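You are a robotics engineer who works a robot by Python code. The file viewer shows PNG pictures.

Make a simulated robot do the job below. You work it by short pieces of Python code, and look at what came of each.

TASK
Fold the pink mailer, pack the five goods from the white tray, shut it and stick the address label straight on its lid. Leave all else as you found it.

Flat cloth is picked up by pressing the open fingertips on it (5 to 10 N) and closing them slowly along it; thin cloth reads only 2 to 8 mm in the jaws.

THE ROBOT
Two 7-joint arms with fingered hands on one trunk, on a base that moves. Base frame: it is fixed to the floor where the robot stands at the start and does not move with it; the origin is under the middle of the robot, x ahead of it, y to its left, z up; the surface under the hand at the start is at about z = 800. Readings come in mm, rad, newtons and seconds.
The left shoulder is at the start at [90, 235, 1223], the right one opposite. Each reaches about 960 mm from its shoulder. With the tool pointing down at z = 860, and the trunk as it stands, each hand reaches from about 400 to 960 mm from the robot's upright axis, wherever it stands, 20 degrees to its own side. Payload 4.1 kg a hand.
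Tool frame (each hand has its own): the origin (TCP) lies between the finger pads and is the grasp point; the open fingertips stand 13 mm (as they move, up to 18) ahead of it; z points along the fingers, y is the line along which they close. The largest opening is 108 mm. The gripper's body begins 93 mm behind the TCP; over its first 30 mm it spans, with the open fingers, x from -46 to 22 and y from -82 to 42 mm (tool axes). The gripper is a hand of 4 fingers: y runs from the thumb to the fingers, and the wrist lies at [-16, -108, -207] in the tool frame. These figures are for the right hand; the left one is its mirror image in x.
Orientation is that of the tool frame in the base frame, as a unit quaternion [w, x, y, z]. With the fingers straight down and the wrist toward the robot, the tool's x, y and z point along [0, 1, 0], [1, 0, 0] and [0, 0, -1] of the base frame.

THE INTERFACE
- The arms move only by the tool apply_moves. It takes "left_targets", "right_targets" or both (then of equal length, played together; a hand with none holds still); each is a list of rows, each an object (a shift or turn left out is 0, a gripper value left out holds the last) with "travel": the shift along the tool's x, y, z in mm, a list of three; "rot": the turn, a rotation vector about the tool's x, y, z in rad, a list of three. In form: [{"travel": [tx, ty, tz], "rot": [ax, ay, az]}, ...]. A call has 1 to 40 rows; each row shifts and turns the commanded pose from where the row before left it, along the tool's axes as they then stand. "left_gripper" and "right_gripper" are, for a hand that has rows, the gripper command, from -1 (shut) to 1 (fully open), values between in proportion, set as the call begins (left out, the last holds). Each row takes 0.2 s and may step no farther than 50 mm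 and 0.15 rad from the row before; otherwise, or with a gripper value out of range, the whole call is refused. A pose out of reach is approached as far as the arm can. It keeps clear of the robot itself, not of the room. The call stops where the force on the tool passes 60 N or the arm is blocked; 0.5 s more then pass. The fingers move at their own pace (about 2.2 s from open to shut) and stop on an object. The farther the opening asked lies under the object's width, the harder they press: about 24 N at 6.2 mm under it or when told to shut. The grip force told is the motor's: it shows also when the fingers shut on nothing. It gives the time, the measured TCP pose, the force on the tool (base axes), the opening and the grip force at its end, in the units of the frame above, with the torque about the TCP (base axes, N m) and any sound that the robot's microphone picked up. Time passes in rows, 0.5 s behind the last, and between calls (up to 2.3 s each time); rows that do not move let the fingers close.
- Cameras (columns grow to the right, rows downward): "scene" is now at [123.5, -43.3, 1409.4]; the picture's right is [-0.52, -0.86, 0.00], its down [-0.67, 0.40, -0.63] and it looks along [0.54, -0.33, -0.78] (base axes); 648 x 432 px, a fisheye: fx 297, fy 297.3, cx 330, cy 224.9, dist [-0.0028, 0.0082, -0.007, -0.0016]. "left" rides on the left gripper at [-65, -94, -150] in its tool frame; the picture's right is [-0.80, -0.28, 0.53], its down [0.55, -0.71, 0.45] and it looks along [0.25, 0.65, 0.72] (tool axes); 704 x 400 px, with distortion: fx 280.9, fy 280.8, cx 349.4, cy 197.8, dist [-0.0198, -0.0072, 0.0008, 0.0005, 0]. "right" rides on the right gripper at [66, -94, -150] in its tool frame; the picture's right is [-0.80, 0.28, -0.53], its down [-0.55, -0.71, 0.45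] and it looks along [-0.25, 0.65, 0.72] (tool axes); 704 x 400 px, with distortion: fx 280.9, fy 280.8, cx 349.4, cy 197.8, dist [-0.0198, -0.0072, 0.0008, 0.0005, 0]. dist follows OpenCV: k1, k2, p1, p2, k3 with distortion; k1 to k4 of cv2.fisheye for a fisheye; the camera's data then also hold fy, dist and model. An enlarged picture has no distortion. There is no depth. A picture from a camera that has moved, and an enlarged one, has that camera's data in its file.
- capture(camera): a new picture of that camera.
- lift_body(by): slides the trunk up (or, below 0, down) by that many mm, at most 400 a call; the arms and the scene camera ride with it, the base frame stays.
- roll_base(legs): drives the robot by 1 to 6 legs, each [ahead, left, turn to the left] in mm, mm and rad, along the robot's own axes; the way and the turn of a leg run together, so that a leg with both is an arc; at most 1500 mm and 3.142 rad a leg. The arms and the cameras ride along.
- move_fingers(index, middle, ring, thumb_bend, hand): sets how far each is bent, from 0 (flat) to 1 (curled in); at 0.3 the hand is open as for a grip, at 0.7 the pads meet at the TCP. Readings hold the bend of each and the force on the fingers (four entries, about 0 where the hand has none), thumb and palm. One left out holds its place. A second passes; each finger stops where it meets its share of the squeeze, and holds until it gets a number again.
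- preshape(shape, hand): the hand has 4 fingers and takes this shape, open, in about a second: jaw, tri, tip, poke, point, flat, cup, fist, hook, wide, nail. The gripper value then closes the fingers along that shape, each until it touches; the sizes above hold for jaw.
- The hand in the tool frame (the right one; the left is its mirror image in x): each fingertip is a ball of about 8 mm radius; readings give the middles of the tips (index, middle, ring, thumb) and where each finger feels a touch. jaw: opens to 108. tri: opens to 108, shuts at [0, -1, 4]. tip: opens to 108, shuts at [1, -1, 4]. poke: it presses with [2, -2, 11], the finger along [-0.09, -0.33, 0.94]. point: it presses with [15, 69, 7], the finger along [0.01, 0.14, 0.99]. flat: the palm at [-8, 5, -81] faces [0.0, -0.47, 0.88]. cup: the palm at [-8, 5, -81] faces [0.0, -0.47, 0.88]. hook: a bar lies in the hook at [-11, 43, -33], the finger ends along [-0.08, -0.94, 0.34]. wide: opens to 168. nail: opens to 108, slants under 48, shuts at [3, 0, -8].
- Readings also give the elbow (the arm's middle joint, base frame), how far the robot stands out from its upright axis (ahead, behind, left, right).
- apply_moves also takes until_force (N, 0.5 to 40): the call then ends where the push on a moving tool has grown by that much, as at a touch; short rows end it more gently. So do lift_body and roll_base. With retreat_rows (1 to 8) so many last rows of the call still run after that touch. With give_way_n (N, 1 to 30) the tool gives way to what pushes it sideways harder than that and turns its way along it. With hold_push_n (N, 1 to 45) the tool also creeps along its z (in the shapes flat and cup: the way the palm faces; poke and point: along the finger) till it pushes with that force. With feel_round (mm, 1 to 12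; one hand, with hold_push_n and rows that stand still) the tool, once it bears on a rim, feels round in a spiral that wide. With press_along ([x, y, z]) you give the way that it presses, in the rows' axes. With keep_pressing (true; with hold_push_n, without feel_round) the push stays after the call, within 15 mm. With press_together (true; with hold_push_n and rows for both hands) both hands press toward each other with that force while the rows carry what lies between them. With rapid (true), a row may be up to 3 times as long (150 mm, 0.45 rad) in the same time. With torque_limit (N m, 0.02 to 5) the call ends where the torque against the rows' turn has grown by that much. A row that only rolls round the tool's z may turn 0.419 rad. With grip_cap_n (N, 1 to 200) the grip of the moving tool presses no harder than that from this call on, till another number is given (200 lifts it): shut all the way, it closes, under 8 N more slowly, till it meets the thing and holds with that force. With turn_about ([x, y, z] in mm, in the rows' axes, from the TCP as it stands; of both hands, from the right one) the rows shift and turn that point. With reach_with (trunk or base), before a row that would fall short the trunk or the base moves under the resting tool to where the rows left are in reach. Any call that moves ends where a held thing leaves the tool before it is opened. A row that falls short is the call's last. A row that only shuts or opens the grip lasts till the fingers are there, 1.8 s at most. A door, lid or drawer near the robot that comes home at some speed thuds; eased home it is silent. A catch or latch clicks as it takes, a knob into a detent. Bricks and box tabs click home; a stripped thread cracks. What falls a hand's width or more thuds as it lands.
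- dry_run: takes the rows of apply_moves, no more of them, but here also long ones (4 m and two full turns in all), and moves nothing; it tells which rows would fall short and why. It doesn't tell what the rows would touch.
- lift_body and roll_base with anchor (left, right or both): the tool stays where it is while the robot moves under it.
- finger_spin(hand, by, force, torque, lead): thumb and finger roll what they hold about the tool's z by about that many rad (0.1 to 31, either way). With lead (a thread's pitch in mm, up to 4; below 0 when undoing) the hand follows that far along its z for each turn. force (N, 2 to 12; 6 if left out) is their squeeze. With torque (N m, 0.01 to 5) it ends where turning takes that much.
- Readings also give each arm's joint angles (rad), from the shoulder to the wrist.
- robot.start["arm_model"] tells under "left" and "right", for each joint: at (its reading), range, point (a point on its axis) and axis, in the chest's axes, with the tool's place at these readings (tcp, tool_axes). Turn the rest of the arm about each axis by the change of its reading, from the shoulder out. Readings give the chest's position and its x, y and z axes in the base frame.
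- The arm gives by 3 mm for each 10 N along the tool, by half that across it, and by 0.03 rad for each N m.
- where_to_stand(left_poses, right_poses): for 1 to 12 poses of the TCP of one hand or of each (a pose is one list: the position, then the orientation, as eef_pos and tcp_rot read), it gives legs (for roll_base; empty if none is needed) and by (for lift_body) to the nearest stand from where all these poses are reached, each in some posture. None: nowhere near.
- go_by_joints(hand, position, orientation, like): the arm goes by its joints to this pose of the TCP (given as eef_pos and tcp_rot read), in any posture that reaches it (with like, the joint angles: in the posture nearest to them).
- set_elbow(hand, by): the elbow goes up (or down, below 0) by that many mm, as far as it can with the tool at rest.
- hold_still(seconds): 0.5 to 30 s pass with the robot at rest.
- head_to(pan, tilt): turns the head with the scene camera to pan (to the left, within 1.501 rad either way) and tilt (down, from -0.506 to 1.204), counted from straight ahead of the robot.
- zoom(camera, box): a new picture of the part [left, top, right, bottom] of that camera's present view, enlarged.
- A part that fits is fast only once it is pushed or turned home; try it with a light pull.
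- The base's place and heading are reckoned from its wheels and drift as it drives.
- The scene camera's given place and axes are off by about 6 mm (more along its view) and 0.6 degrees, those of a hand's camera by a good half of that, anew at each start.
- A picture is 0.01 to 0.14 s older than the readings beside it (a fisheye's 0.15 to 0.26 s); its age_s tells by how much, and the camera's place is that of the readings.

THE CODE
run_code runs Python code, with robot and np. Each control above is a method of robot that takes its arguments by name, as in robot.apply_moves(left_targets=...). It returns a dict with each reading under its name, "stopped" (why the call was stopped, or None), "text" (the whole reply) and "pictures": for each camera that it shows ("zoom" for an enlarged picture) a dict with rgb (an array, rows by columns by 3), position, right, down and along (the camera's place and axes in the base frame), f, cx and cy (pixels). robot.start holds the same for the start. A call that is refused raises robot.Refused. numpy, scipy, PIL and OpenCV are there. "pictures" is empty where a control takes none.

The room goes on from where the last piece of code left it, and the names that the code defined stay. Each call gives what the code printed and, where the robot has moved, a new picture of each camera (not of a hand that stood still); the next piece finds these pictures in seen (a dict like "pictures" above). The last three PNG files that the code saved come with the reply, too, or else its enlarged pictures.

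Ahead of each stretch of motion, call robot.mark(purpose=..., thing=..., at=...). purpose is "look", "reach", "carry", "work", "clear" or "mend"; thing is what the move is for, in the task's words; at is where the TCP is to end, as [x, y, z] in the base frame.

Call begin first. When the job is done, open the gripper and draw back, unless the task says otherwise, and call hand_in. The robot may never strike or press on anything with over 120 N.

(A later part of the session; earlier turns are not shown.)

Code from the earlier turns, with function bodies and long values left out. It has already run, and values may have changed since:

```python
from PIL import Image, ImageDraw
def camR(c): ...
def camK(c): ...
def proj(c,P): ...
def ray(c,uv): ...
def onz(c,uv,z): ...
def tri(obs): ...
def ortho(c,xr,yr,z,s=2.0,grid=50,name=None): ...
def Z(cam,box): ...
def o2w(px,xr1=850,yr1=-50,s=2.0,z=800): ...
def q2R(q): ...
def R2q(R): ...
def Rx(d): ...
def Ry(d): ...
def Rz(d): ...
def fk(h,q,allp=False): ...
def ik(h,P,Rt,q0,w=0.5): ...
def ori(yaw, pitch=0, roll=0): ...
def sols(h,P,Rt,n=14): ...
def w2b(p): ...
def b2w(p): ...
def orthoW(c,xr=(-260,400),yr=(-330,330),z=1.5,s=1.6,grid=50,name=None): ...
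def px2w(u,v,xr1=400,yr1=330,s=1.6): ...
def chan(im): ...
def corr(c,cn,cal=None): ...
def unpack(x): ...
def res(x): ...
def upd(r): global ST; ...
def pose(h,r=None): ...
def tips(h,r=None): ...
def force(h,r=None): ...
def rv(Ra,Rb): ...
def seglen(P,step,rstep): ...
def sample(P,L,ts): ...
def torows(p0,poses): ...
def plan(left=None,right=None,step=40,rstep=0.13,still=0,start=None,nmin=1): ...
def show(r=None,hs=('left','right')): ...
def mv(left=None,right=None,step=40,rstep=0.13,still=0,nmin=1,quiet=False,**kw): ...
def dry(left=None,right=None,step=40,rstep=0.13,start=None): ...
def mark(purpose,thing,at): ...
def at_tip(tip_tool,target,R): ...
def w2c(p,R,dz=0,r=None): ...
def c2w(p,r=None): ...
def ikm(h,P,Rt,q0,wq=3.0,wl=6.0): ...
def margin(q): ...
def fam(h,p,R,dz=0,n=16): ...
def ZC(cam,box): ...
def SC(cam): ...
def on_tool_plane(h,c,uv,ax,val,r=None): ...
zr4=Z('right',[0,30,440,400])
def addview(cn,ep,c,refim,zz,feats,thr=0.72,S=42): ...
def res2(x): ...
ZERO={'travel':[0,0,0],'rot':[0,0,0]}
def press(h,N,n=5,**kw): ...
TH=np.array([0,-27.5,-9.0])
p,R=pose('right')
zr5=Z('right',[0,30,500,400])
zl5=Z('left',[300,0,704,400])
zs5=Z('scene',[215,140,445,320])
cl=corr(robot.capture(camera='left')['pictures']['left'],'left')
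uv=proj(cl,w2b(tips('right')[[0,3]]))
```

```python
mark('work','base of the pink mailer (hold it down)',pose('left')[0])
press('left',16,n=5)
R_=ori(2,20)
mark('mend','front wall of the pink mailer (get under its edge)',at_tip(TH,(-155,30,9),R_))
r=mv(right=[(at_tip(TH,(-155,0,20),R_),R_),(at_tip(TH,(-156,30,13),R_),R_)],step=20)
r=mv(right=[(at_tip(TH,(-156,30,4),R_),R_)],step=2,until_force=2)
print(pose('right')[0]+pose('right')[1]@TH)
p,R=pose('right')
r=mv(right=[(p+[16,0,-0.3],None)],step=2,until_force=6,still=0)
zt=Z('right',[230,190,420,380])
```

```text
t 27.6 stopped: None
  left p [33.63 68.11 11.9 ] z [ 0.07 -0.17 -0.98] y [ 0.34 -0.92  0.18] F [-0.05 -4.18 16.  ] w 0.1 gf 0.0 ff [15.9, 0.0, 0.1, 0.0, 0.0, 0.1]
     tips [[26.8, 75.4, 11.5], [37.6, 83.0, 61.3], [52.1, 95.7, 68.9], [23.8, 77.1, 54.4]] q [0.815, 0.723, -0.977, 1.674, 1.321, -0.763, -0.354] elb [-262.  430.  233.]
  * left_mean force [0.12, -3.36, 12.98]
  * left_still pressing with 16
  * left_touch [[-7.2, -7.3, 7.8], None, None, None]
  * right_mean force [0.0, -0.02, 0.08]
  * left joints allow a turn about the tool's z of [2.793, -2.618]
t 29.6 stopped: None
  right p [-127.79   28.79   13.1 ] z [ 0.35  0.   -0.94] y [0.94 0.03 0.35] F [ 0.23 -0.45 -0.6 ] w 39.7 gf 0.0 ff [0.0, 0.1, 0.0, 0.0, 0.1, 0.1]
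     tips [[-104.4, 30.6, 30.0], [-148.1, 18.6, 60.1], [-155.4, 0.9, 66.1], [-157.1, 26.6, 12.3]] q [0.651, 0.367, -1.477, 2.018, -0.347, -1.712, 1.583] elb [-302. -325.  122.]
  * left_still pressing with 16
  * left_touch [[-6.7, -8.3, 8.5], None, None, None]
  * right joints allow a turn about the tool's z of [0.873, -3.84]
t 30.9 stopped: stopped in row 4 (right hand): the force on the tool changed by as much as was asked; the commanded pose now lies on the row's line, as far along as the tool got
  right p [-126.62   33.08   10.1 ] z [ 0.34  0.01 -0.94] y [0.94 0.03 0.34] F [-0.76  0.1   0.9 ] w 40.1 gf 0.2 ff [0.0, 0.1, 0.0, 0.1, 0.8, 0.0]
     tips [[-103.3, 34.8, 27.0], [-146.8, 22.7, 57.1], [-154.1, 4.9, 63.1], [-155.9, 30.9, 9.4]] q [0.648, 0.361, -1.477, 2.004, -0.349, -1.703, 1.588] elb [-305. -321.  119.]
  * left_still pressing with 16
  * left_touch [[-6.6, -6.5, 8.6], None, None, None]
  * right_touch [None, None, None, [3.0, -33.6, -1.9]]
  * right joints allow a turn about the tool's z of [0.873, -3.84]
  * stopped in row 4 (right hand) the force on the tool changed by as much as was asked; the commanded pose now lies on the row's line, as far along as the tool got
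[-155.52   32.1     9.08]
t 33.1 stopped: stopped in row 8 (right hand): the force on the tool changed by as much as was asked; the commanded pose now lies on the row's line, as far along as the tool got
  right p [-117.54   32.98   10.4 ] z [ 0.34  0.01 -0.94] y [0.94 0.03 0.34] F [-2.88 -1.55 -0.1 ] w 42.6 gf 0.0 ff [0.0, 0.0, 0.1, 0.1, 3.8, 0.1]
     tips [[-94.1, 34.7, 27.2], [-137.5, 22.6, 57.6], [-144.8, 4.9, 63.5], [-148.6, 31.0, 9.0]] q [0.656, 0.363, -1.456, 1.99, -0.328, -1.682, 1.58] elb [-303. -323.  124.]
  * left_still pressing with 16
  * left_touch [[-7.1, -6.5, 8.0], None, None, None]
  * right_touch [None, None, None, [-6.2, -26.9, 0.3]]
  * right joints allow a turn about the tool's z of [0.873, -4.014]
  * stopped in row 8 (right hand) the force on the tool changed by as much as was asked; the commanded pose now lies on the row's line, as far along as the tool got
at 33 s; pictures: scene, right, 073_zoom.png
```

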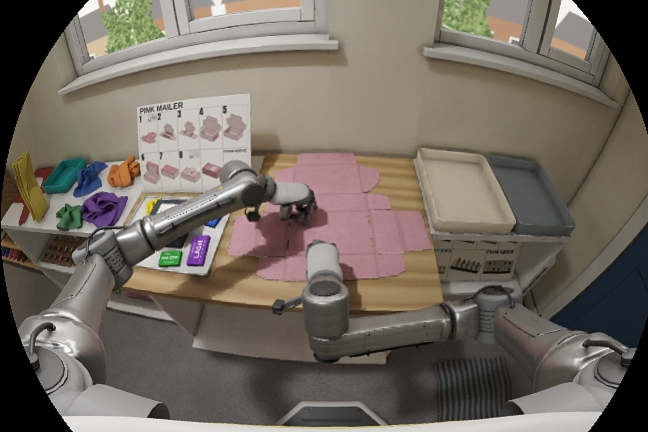

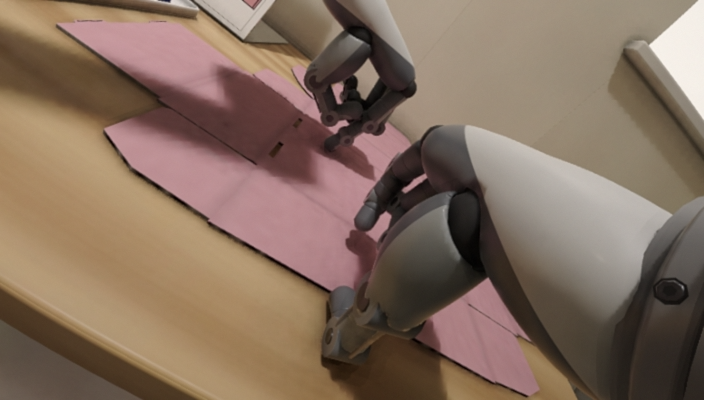

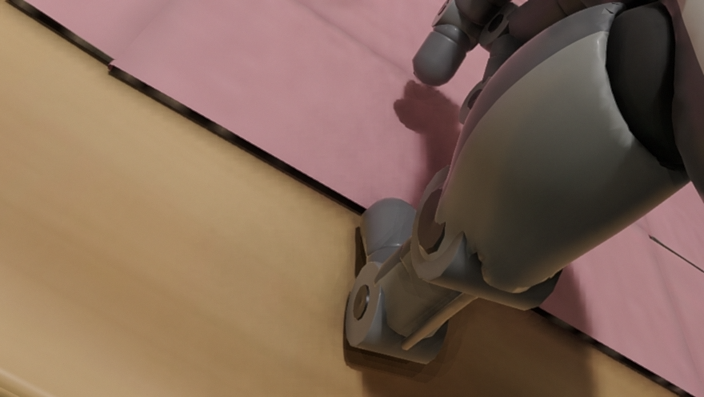

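```python
p,R=pose('right')
mark('work','front wall of the pink mailer (lift it)',p+[4,0,10])
r=mv(right=[(p+[1.5,0,1],None),(p+[2.2,0,5],None),(p+[3.2,0,10],None)],step=1.7,still=1)
zt=Z('right',[130,170,420,380])
```

```text
t 35.0 stopped: None
  right p [-114.97   31.63   19.3 ] z [ 0.34  0.   -0.94] y [0.94 0.03 0.34] F [-7.76 -0.14 -2.  ] w 41.3 gf 0.0 ff [0.0, 0.1, 0.0, 0.0, 7.9, 0.1]
     tips [[-91.5, 33.4, 36.1], [-134.9, 21.4, 66.5], [-142.2, 3.7, 72.5], [-146.0, 29.6, 17.9]] q [0.663, 0.363, -1.44, 2.007, -0.318, -1.696, 1.56] elb [-299. -319.  127.]
  * left_still pressing with 16
  * left_touch [[-7.4, -6.3, 8.0], None, None, None]
  * right_touch [None, None, None, [-6.9, -25.1, -0.1]]
  * right joints allow a turn about the tool's z of [0.873, -2.443]
at 35 s; pictures: scene, right, 076_zoom.png
```

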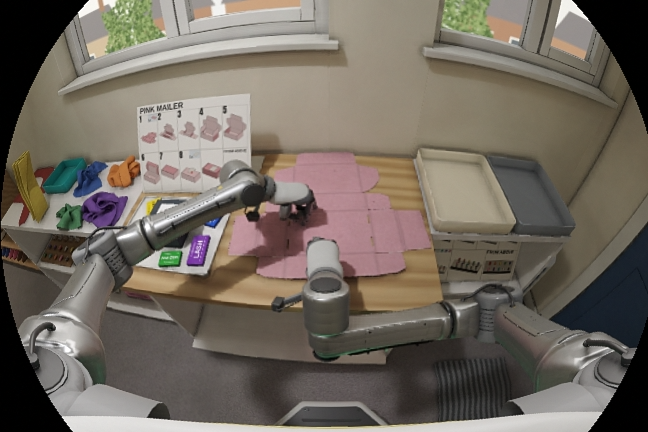

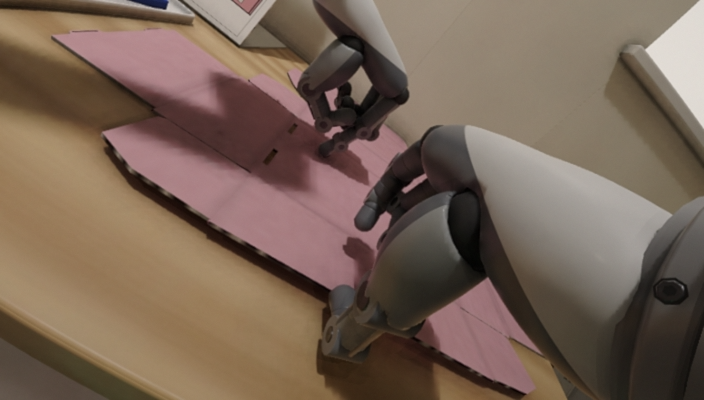

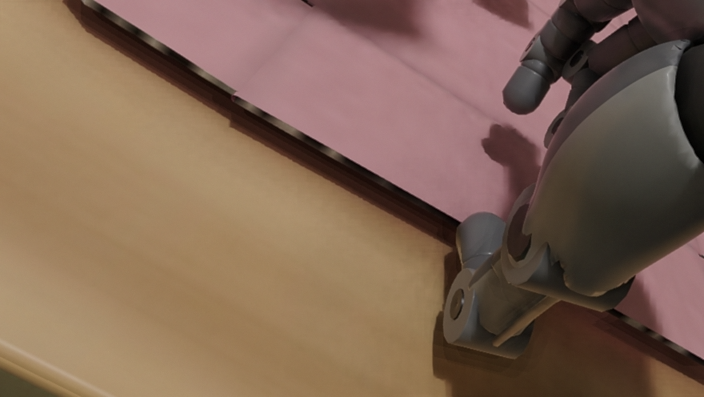

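```python
NE=np.array([0,-21.5,-1.5])
p,R=pose('right'); E=p+R@NE; H=np.array([-69.5,E[1],1.0]); v=E-H; rad=np.linalg.norm(v); a0=np.degrees(np.arctan2(v[2],-v[0])); print(E,rad,a0)
wps=[]
for a in np.linspace(a0,52,12)[1:]:
    f=(a-a0)/(52-a0); R_=ori(2,20-22*f); rr=rad+0.0
    wps.append((at_tip(NE,H+rr*np.array([-np.cos(np.radians(a)),0,np.sin(np.radians(a))]),R_),R_))
mark('work','front wall of the pink mailer (fold it up)',wps[-1][0])
r=mv(right=wps,step=6,still=3)
```

```text
[-135.7    30.93   13.42] 67.35167672746302 10.627243766921476
t 37.2 stopped: None
  right p [-87.25  31.47  52.5 ] z [-0.03  0.   -1.  ] y [ 1.    0.04 -0.03] F [-0.65 -0.29 -0.5 ] w 40.5 gf 0.1 ff [0.0, 0.1, 0.0, 0.0, 0.0, 0.1]
     tips [[-59.3, 33.4, 59.4], [-88.2, 21.2, 103.7], [-92.7, 3.5, 112.0], [-115.0, 29.4, 62.8]] q [0.759, 0.333, -1.143, 2.023, 0.234, -1.784, 1.386] elb [-265. -302.  156.]
  * left_mean force [2.47, -3.01, 15.3]
  * left_still pressing with 16
  * left_touch [[-7.0, -7.7, 7.3], None, None, None]
  * right_mean force [-0.32, 0.25, -0.41]
  * right joints allow a turn about the tool's z of [0.349, -3.84]
at 37 s; pictures: scene, right
```

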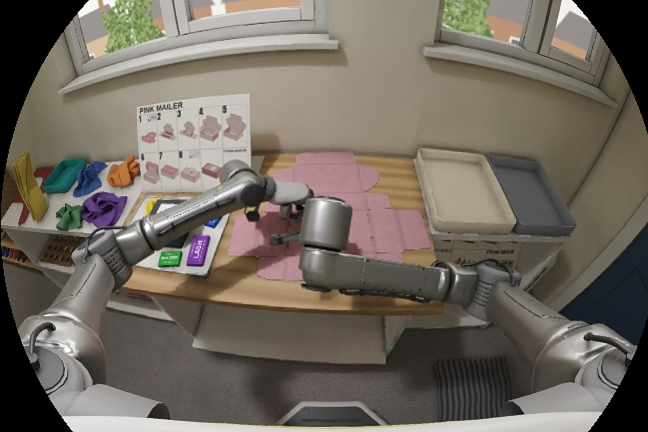

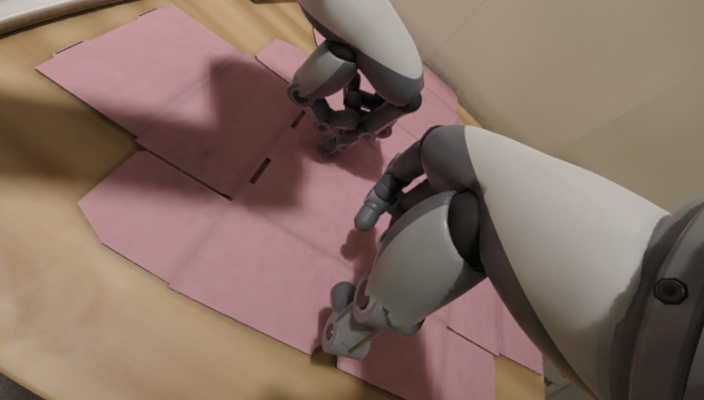

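```python
zr5=Z('right',[0,30,560,400]); _=orthoW(corr(zr5,'right'),xr=(-200,100),yr=(-200,200),z=2,s=2.5,name='o1.png')
zl5=Z('left',[300,0,704,400]); _=orthoW(corr(zl5,'left'),xr=(-200,100),yr=(-200,200),z=2,s=2.5,name='o2.png')
zs5=Z('scene',[240,230,320,300]); Image.fromarray(zs5['rgb']).save('a.png')
```

```text
at 37 s; pictures: o1.png, o2.png, a.png
```

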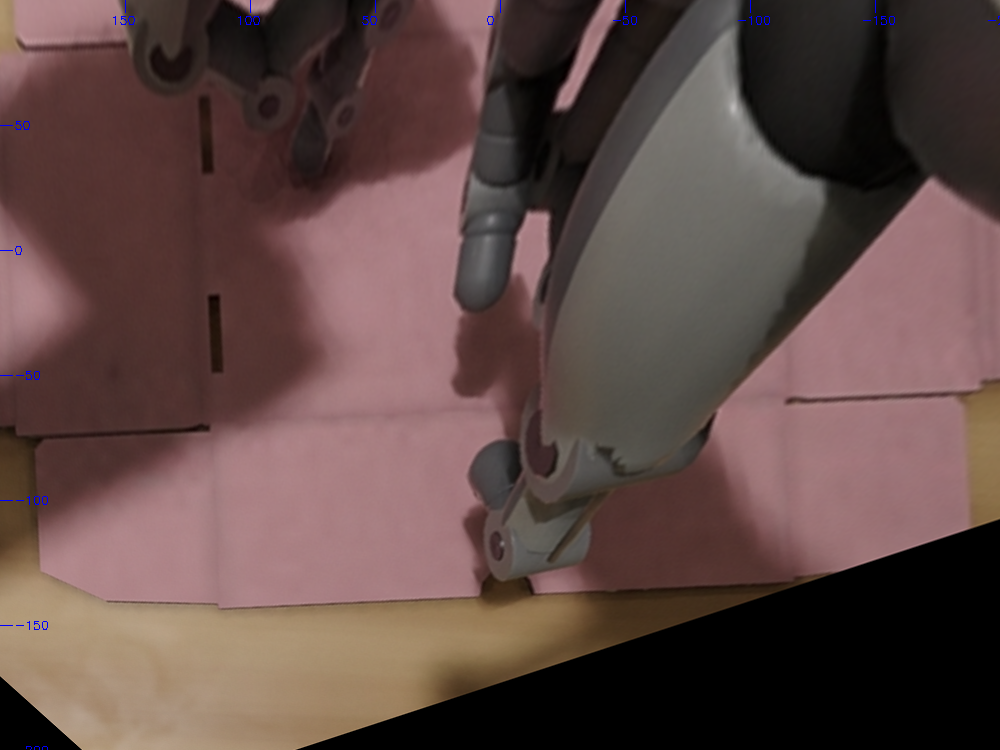

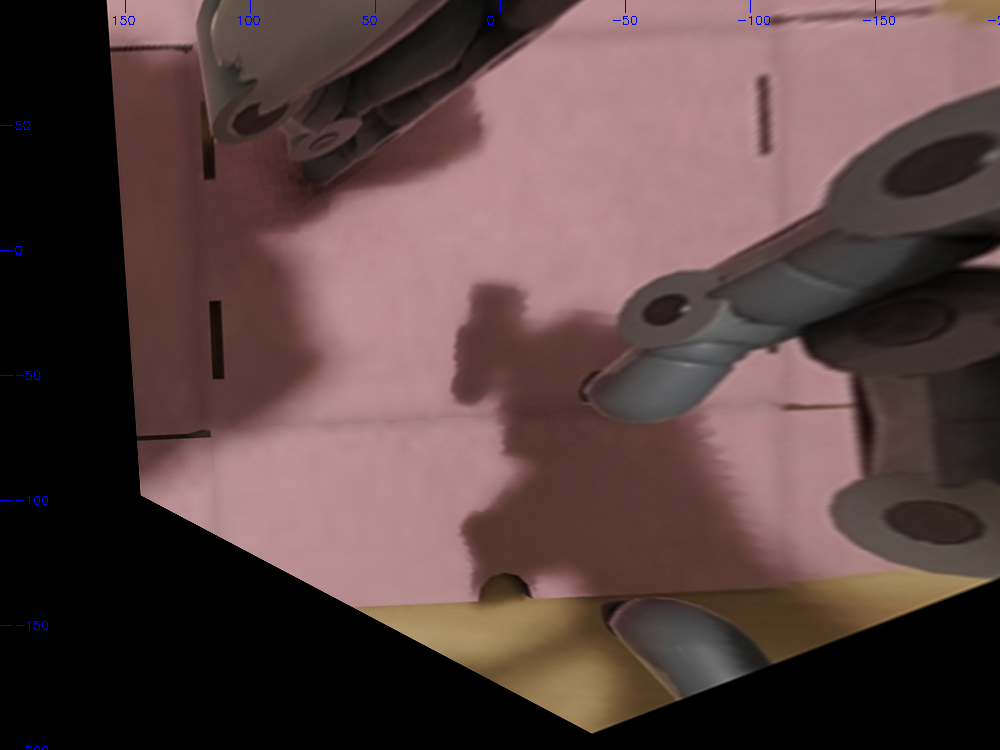

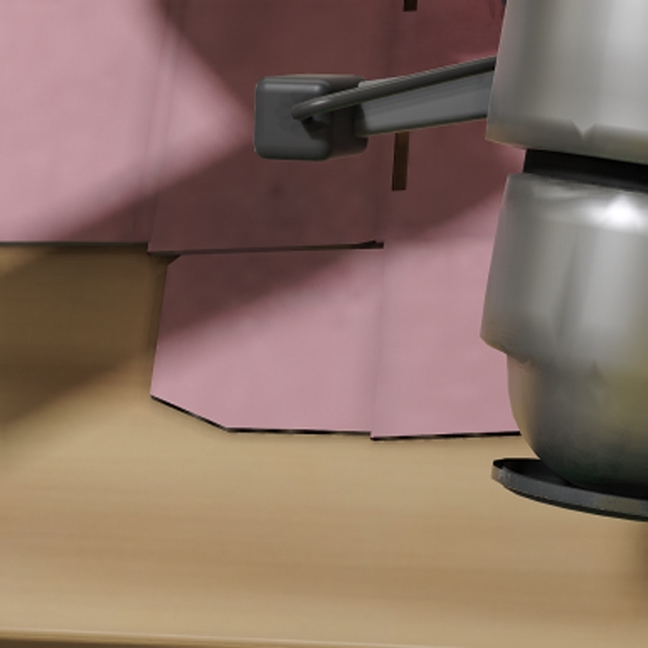

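```python
zs6=Z('scene',[110,250,450,330]); _=orthoW(corr(zs6,'scene'),xr=(-280,-100),yr=(-330,430),z=0,s=1.6,name='o1.png')
_=orthoW(corr(zr4,'right'),xr=(-280,-100),yr=(-200,200),z=0,s=2.5,name='o2.png')
zs7=Z('scene',[215,140,445,320]); _=orthoW(corr(zs7,'scene'),z=2,name='o3.png')
```

```text
at 37 s; pictures: o1.png, o2.png, o3.png
```

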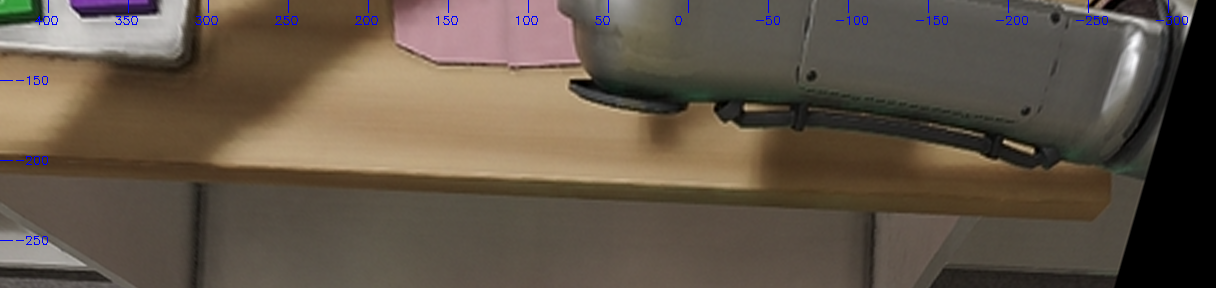

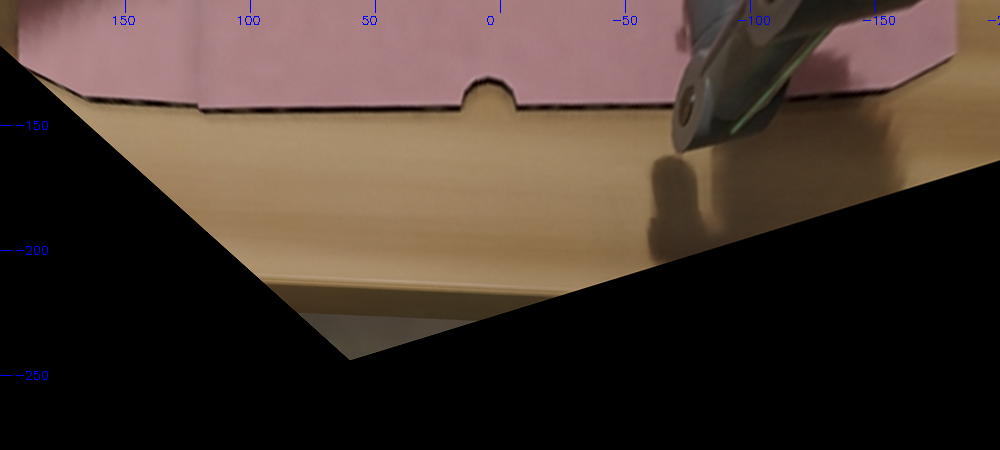

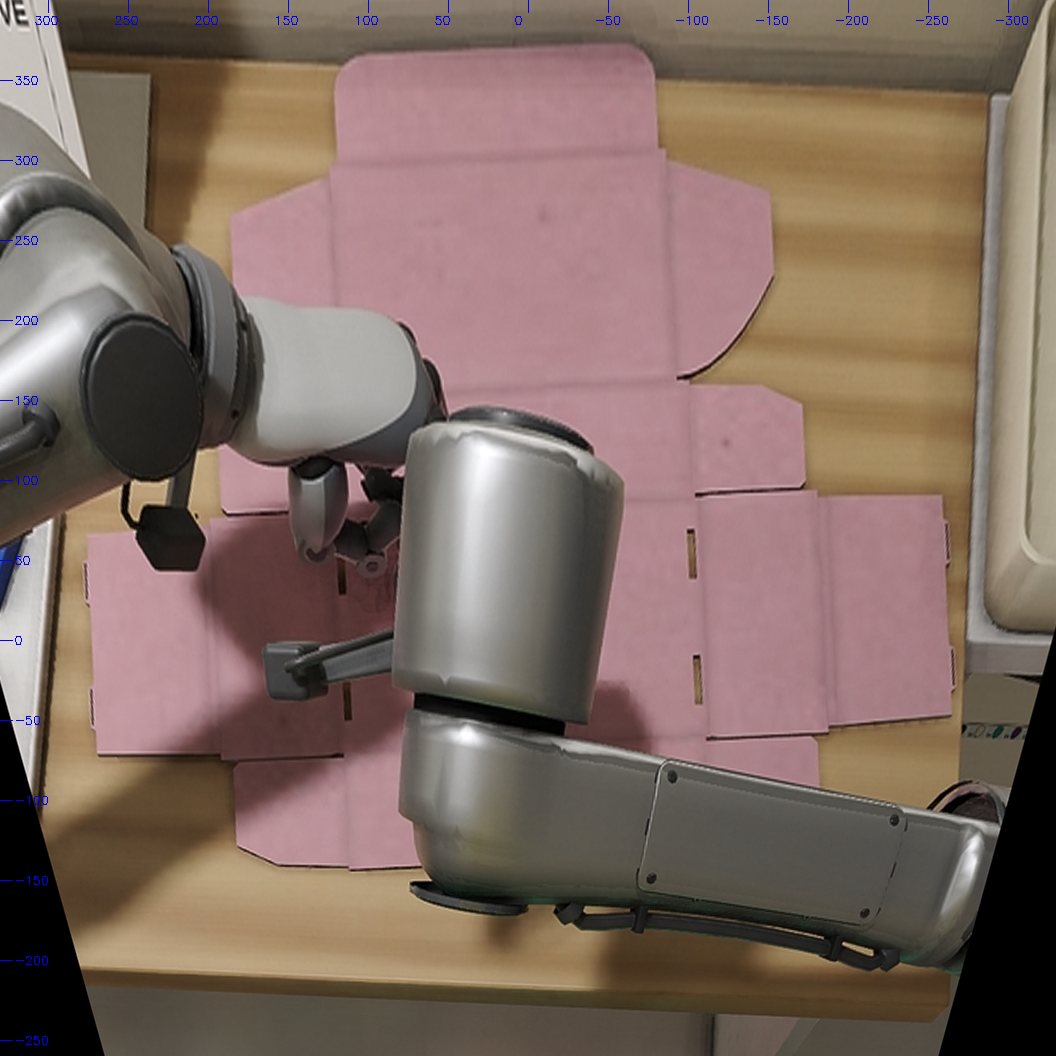

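```python
BX=[9.3,4.5,2.75]
def bW(p,B=None):
    B=B or BX; return np.asarray(p,float)@Rz(B[2]).T+[B[0],B[1],0]
def Wb(p,B=None):
    B=B or BX; return (np.asarray(p,float)-[B[0],B[1],0])@Rz(B[2])
def bo(yaw,pitch=0,roll=0,B=None): return Rz((B or BX)[2])@ori(yaw,pitch,roll)
pl,Rl=pose('left')
Rr=bo(40,-1); pr=bW((18,-62,13))
mark('reach','pink mailer (to slide it to the table edge)',pr)
r=mv(left=[(pl+[0,5,25],None),((-40,110,60),ori(-55,20))],right=[(pr+[-40,0,40],bo(25,0)),(pr+[0,0,14],Rr)],step=30,right_gripper=1.0)
r=mv(right=[(pr+[0,0,-5],Rr)],step=4,until_force=3)
```

```text
t 39.6 stopped: None
  left p [-40.3  110.06  54.7 ] z [ 0.19 -0.27 -0.94] y [ 0.54 -0.78  0.33] F [-0.92  1.4   0.4 ] w 0.1 gf 0.0 ff [0.0, 0.0, 0.0, 0.0, 0.0, 0.0]
     tips [[-42.2, 108.1, 52.0], [-44.1, 131.8, 101.5], [-33.8, 148.7, 107.7], [-55.8, 120.8, 95.6]] q [0.473, 0.866, -0.801, 2.1, 0.826, -0.693, 0.133] elb [-373.  502.  195.]
  right p [ 31.04 -56.74  29.5 ] z [-0.01 -0.01 -1.  ] y [ 0.73  0.68 -0.02] F [ 0.26  0.18 -0.2 ] w 105.1 gf 0.0 ff [0.0, 0.0, 0.0, 0.0, 0.1, 0.1]
     tips [[75.3, -15.5, 25.5], [36.2, -65.5, 80.7], [44.3, -81.9, 89.0], [-8.4, -103.2, 28.3]] q [0.873, 0.672, -1.096, 1.791, 0.768, -1.005, 0.531] elb [-246. -413.  233.]
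  * left joints allow a turn about the tool's z of [4.712, -2.094]
  * right joints allow a turn about the tool's z of [1.571, -3.142]
t 41.4 stopped: stopped in row 6 (right hand): the force on the tool changed by as much as was asked; the commanded pose now lies on the row's line, as far along as the tool got
  right p [ 30.51 -55.23  14.4 ] z [-0.01 -0.01 -1.  ] y [ 0.73  0.68 -0.01] F [1.08 0.21 1.6 ] w 103.9 gf 0.1 ff [1.7, 0.1, 0.0, 0.2, 0.0, 0.0]
     tips [[73.7, -14.4, 10.4], [35.5, -64.1, 65.6], [43.6, -80.5, 73.9], [-9.1, -101.6, 13.1]] q [0.857, 0.665, -1.114, 1.773, 0.745, -0.974, 0.532] elb [-248. -413.  230.]
  * right_touch [[0.1, 60.3, 10.2], None, None, None]
  * right joints allow a turn about the tool's z of [1.745, -3.142]
  * stopped in row 6 (right hand) the force on the tool changed by as much as was asked; the commanded pose now lies on the row's line, as far along as the tool got
at 41 s; pictures: scene, right, left
```

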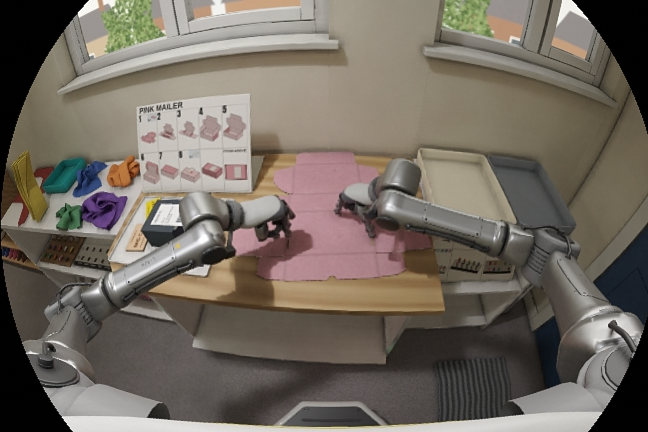

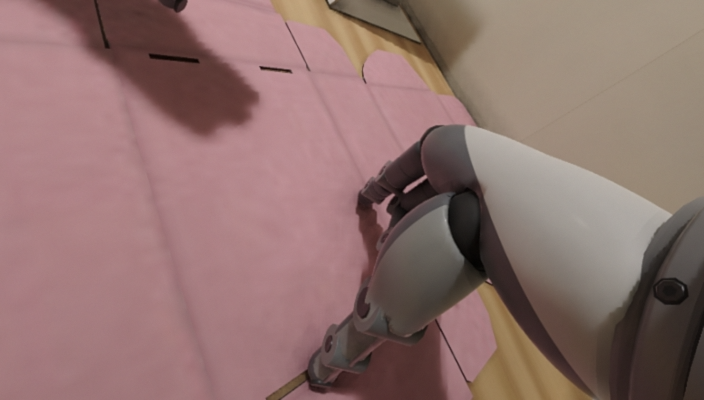

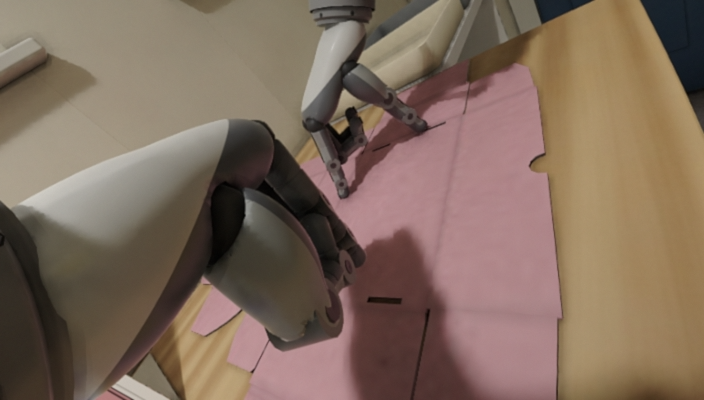

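```python
p,R=pose('right'); pb=Wb(p); pb[2]=p[2]-2.0
B1=[-169,5,-2.5]
wps=[(bW(pb),bo(40,0.8))]
for f in np.linspace(0,1,9)[1:]:
    B=[BX[0]+f*(B1[0]-BX[0]),BX[1]+f*(B1[1]-BX[1]),BX[2]+f**1.5*(B1[2]-BX[2])]
    wps.append((bW(pb,B),bo(40,0.8,B=B)))
mark('carry','pink mailer (slide it over the table edge)',wps[-1][0])
a=plan(right=wps,step=12)
a['right_targets']=torows(pose('right'),[wps[0]])+[ZERO]*3+plan(right=wps[1:],step=12,start={'right':wps[0]})['right_targets']
print(robot.dry_run(**a)['text'][:300])
r=upd(robot.apply_moves(**a,hold_push_n=9)); show(r,['right'])
zs7=Z('scene',[200,170,460,360]); _=orthoW(corr(zs7,'scene'),xr=(-360,260),z=2,name='o3.png')
```

```text
every row is in reach
right fingertips at the last pose, as now bent (base frame): [[360.0, -408.0, 808.0], [303.0, -440.0, 861.0], [306.0, -457.0, 869.0], [250.0, -458.0, 807.0]]
t 45.9 stopped: None
  right p [-154.56  -55.24   13.  ] z [ 0.01 -0.01 -1.  ] y [0.79 0.61 0.  ] F [ 3.1   0.06 10.  ] w 97.7 gf 0.0 ff [0.8, 0.0, 0.0, 0.0, 9.1, 0.1]
     tips [[-106.8, -18.8, 10.1], [-151.3, -64.7, 64.3], [-145.0, -81.8, 72.6], [-195.0, -96.2, 11.3]] q [0.541, 0.709, -1.15, 2.295, 0.291, -1.3, 0.853] elb [-341. -448.  160.]
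  * right_touch [[0.3, 61.0, 9.6], None, None, [-2.6, -62.8, 10.7]]
  * right joints allow a turn about the tool's z of [1.396, -5.236]
at 46 s; pictures: scene, right, o3.png
```

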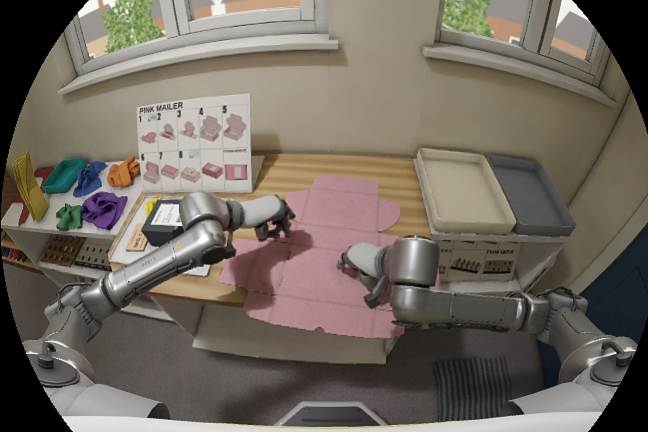

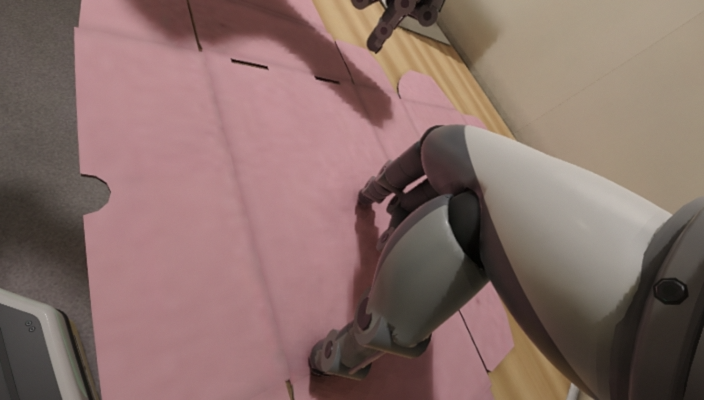

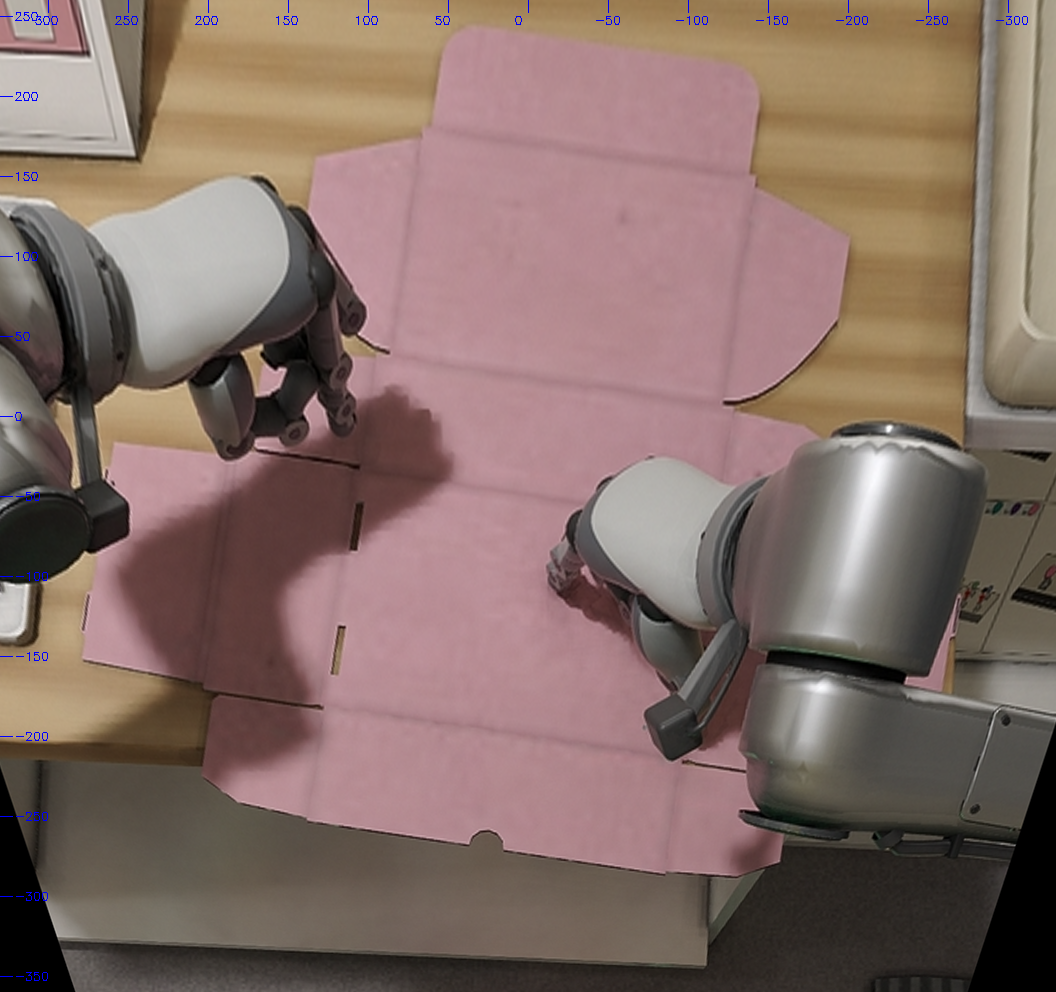

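```python
BX=[-123.6,5,-8.5]
PK=np.array([-2.5,1.0,2.5])
Rl=ori(-50,35); t0=bW((25,70,10))
mark('mend','pink mailer (slide it straight and over the edge)',at_tip(PK,t0,Rl))
_=dry(left=[(at_tip(PK,t0+[0,0,10],Rl),Rl),(at_tip(PK,(-235,78,10),Rl),Rl)])
r=mv(left=[(at_tip(PK,t0+[0,0,10],Rl),Rl)],step=30)
r=mv(left=[(at_tip(PK,t0+[0,0,-5],Rl),Rl)],step=3,until_force=4)
```

```text
6 rows: every row is in reach
left fingertips at the last pose, as now bent (base frame): [[262.0, -277.0, 808.0], [261.0, -241.0, 851.0], [273.0, -227.0, 855.0], [248.0, -252.0, 845.0]]
t 47.3 stopped: None
  left p [-88.53  72.92  22.6 ] z [ 0.37 -0.44 -0.82] y [ 0.53 -0.63  0.57] F [-0.92  0.67  0.5 ] w 0.1 gf 0.0 ff [0.0, 0.1, 0.0, 0.1, 0.0, 0.1]
     tips [[-89.8, 70.3, 20.2], [-102.1, 103.2, 62.3], [-94.3, 122.0, 66.3], [-111.7, 89.9, 57.2]] q [0.14, 0.667, -0.721, 2.117, 0.475, -0.457, 0.113] elb [-477.  454.  102.]
  * right_touch [[-0.3, 62.1, 10.0], None, None, [-3.8, -62.3, 10.1]]
  * left joints allow a turn about the tool's z of [5.061, -0.873]
t 49.1 stopped: stopped in row 6 (left hand): the force on the tool changed by as much as was asked; the commanded pose now lies on the row's line, as far along as the tool got
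  left p [-87.71  74.41  11.7 ] z [ 0.37 -0.44 -0.82] y [ 0.53 -0.63  0.57] F [-0.06  0.92  2.2 ] w 0.1 gf 0.2 ff [1.1, 0.1, 0.1, 0.0, 0.1, 0.0]
     tips [[-87.8, 69.5, 9.3], [-101.1, 104.7, 51.4], [-93.3, 123.5, 55.3], [-110.8, 91.5, 46.3]] q [0.136, 0.661, -0.731, 2.093, 0.478, -0.433, 0.101] elb [-479.  453.   99.]
  * left_touch [[-3.7, -2.9, 9.2], None, None, None]
  * right_touch [[0.4, 59.0, 10.4], None, None, [-7.2, -59.1, 9.8]]
  * left joints allow a turn about the tool's z of [5.061, -0.873]
  * stopped in row 6 (left hand) the force on the tool changed by as much as was asked; the commanded pose now lies on the row's line, as far along as the tool got
at 49 s; pictures: scene, right, left
```

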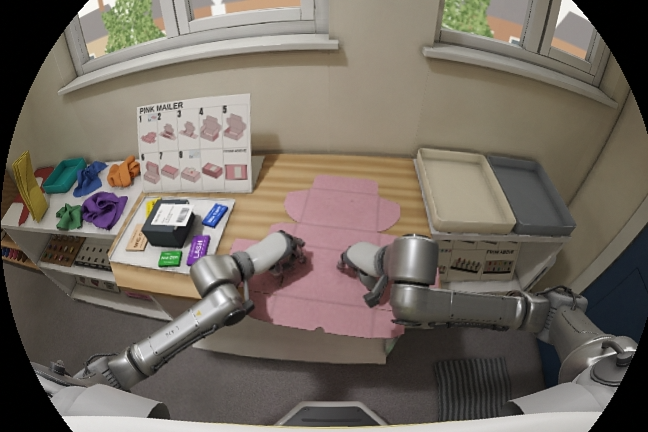

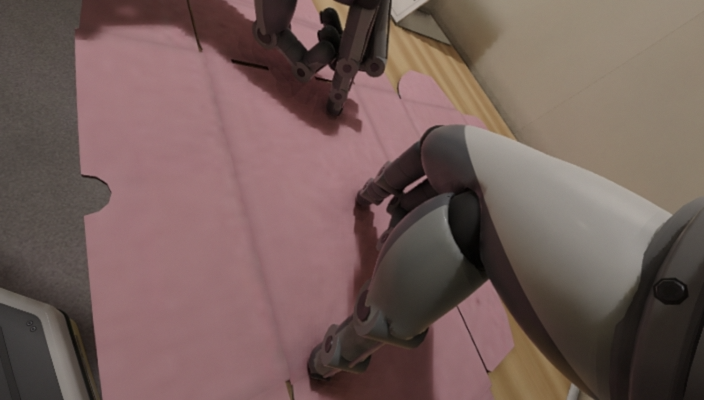

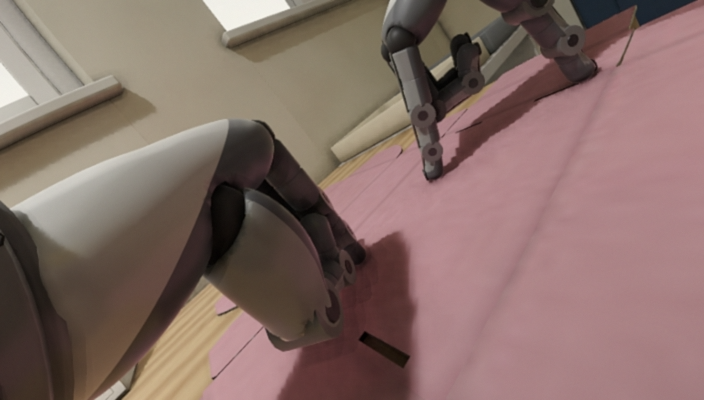

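```python
p,R=pose('left')
a=plan(left=[(p+[-17,9.5,-1],None)],step=4); a['left_targets']=[ZERO]*3+a['left_targets']
r=upd(robot.apply_moves(**a,hold_push_n=8,keep_pressing=True)); show(r,['left'])
pr,Rr=pose('right')
mark('reach','lid of the pink mailer',(40,-230,70))
r=mv(right=[(pr+[0,-5,25],None),((-60,-160,75),ori(55,12))],step=30,right_gripper=-0.26)
zs7=Z('scene',[200,170,460,360]); _=orthoW(corr(zs7,'scene'),xr=(-360,260),z=2,name='o3.png')
```

```text
t 51.2 stopped: None
  left p [-100.79   82.31    7.  ] z [ 0.38 -0.44 -0.81] y [ 0.52 -0.62  0.58] F [ 2.78 -2.43 10.  ] w 0.1 gf 0.0 ff [10.1, 0.1, 0.0, 0.1, 0.0, 0.0]
     tips [[-94.2, 73.3, 7.1], [-114.6, 112.9, 46.4], [-106.9, 131.8, 50.2], [-124.2, 99.6, 41.3]] q [0.093, 0.681, -0.728, 2.11, 0.468, -0.401, 0.089] elb [-492.  459.  104.]
  * left_still pressing with 8
  * left_touch [[-0.7, 5.9, 9.7], None, None, None]
  * right_touch [[-0.3, 59.5, 9.8], None, None, None]
  * left joints allow a turn about the tool's z of [5.061, -0.873]
t 53.1 stopped: None
  right p [ -58.76 -158.95   75.9 ] z [ 0.12  0.17 -0.98] y [0.56 0.8  0.21] F [ 0.4 -0.3  0.1] w 33.9 gf 0.0 ff [0.0, 0.1, 0.0, 0.0, 0.1, 0.0]
     tips [[-50.8, -143.8, 90.1], [-59.4, -177.0, 126.2], [-48.3, -191.5, 133.8], [-72.8, -180.6, 80.2]] q [0.656, 1.115, -1.007, 2.18, 0.885, -0.642, 0.304] elb [-354. -553.  285.]
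  * left_still pressing with 8
  * left_touch [[-8.8, -3.2, 9.2], None, None, None]
  * right joints allow a turn about the tool's z of [1.745, -3.665]
at 53 s; pictures: scene, right, left, o3.png
```

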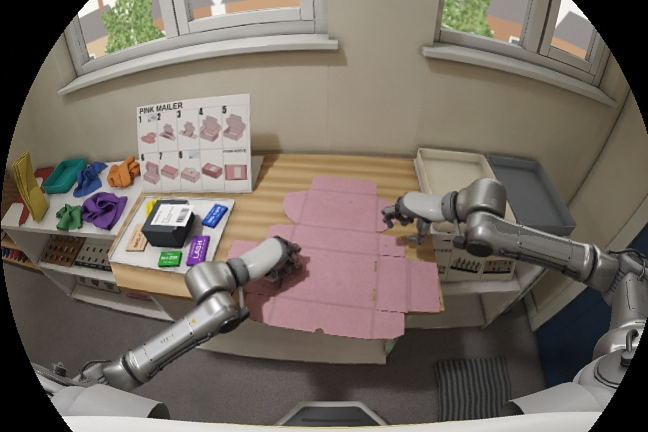

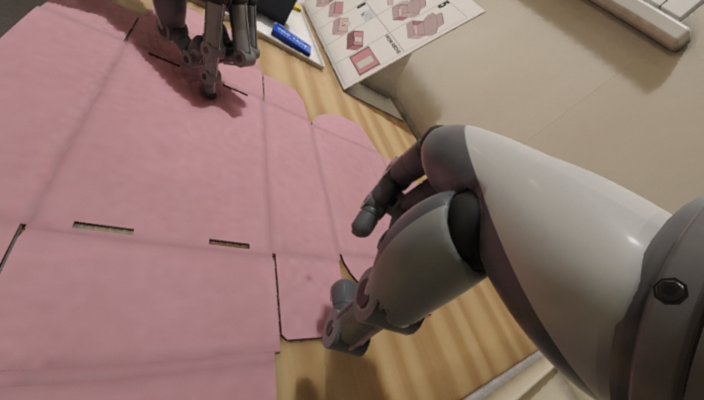

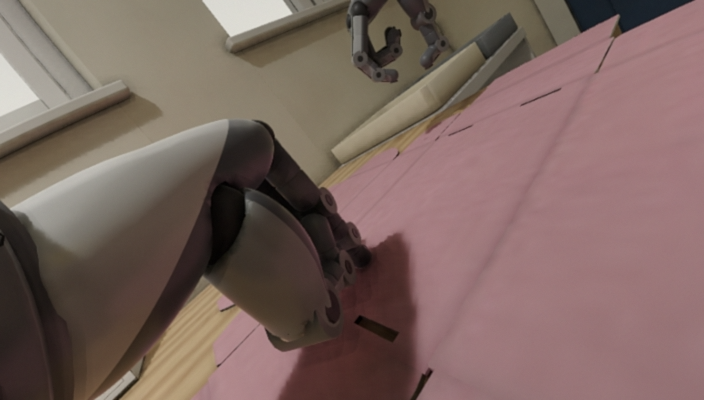

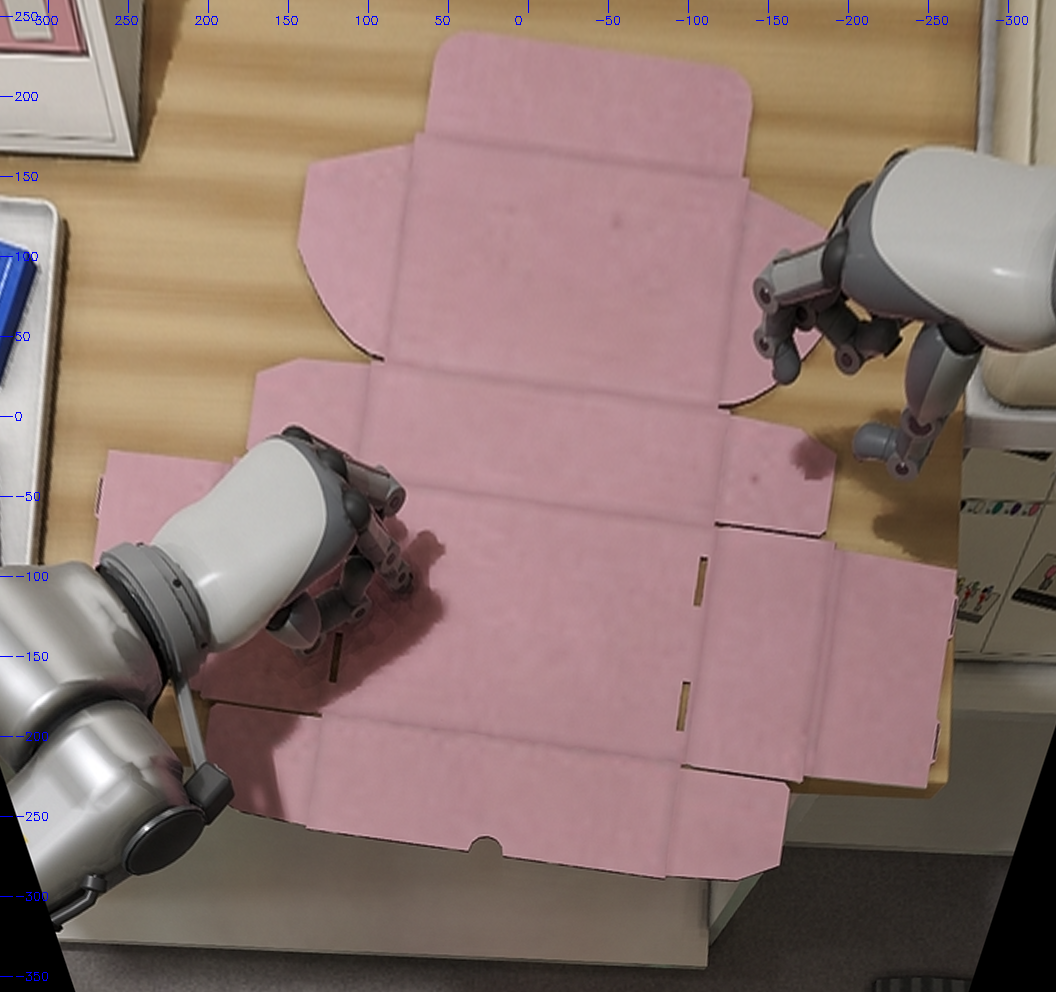

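```python
p,R=pose('left')
mark('carry','pink mailer (slide it over the table edge)',p+[-42,-6,3])
a=plan(left=[(p+[3,-4,3.3],None),(p+[-42,-8,3.3],None)],step=7)
r=upd(robot.apply_moves(**a,hold_push_n=2.5)); show(r,['left'])
zs7=Z('scene',[200,170,460,360]); _=orthoW(corr(zs7,'scene'),xr=(-360,260),z=2,name='o3.png')
```

```text
t 55.0 stopped: None
  left p [-144.04   74.59   10.7 ] z [ 0.37 -0.44 -0.82] y [ 0.53 -0.63  0.58] F [1.66 1.1  6.3 ] w 0.1 gf 0.1 ff [5.1, 0.2, 0.1, 0.0, 0.0, 0.0]
     tips [[-143.7, 69.8, 8.7], [-157.7, 104.8, 50.4], [-150.0, 123.7, 54.3], [-167.3, 91.6, 45.2]] q [-0.009, 0.661, -0.724, 2.208, 0.379, -0.449, 0.094] elb [-532.  457.   96.]
  * left_touch [[-1.8, -1.5, 8.2], None, None, None]
  * left joints allow a turn about the tool's z of [4.014, -0.873]
at 55 s; pictures: scene, right, left, o3.png
```

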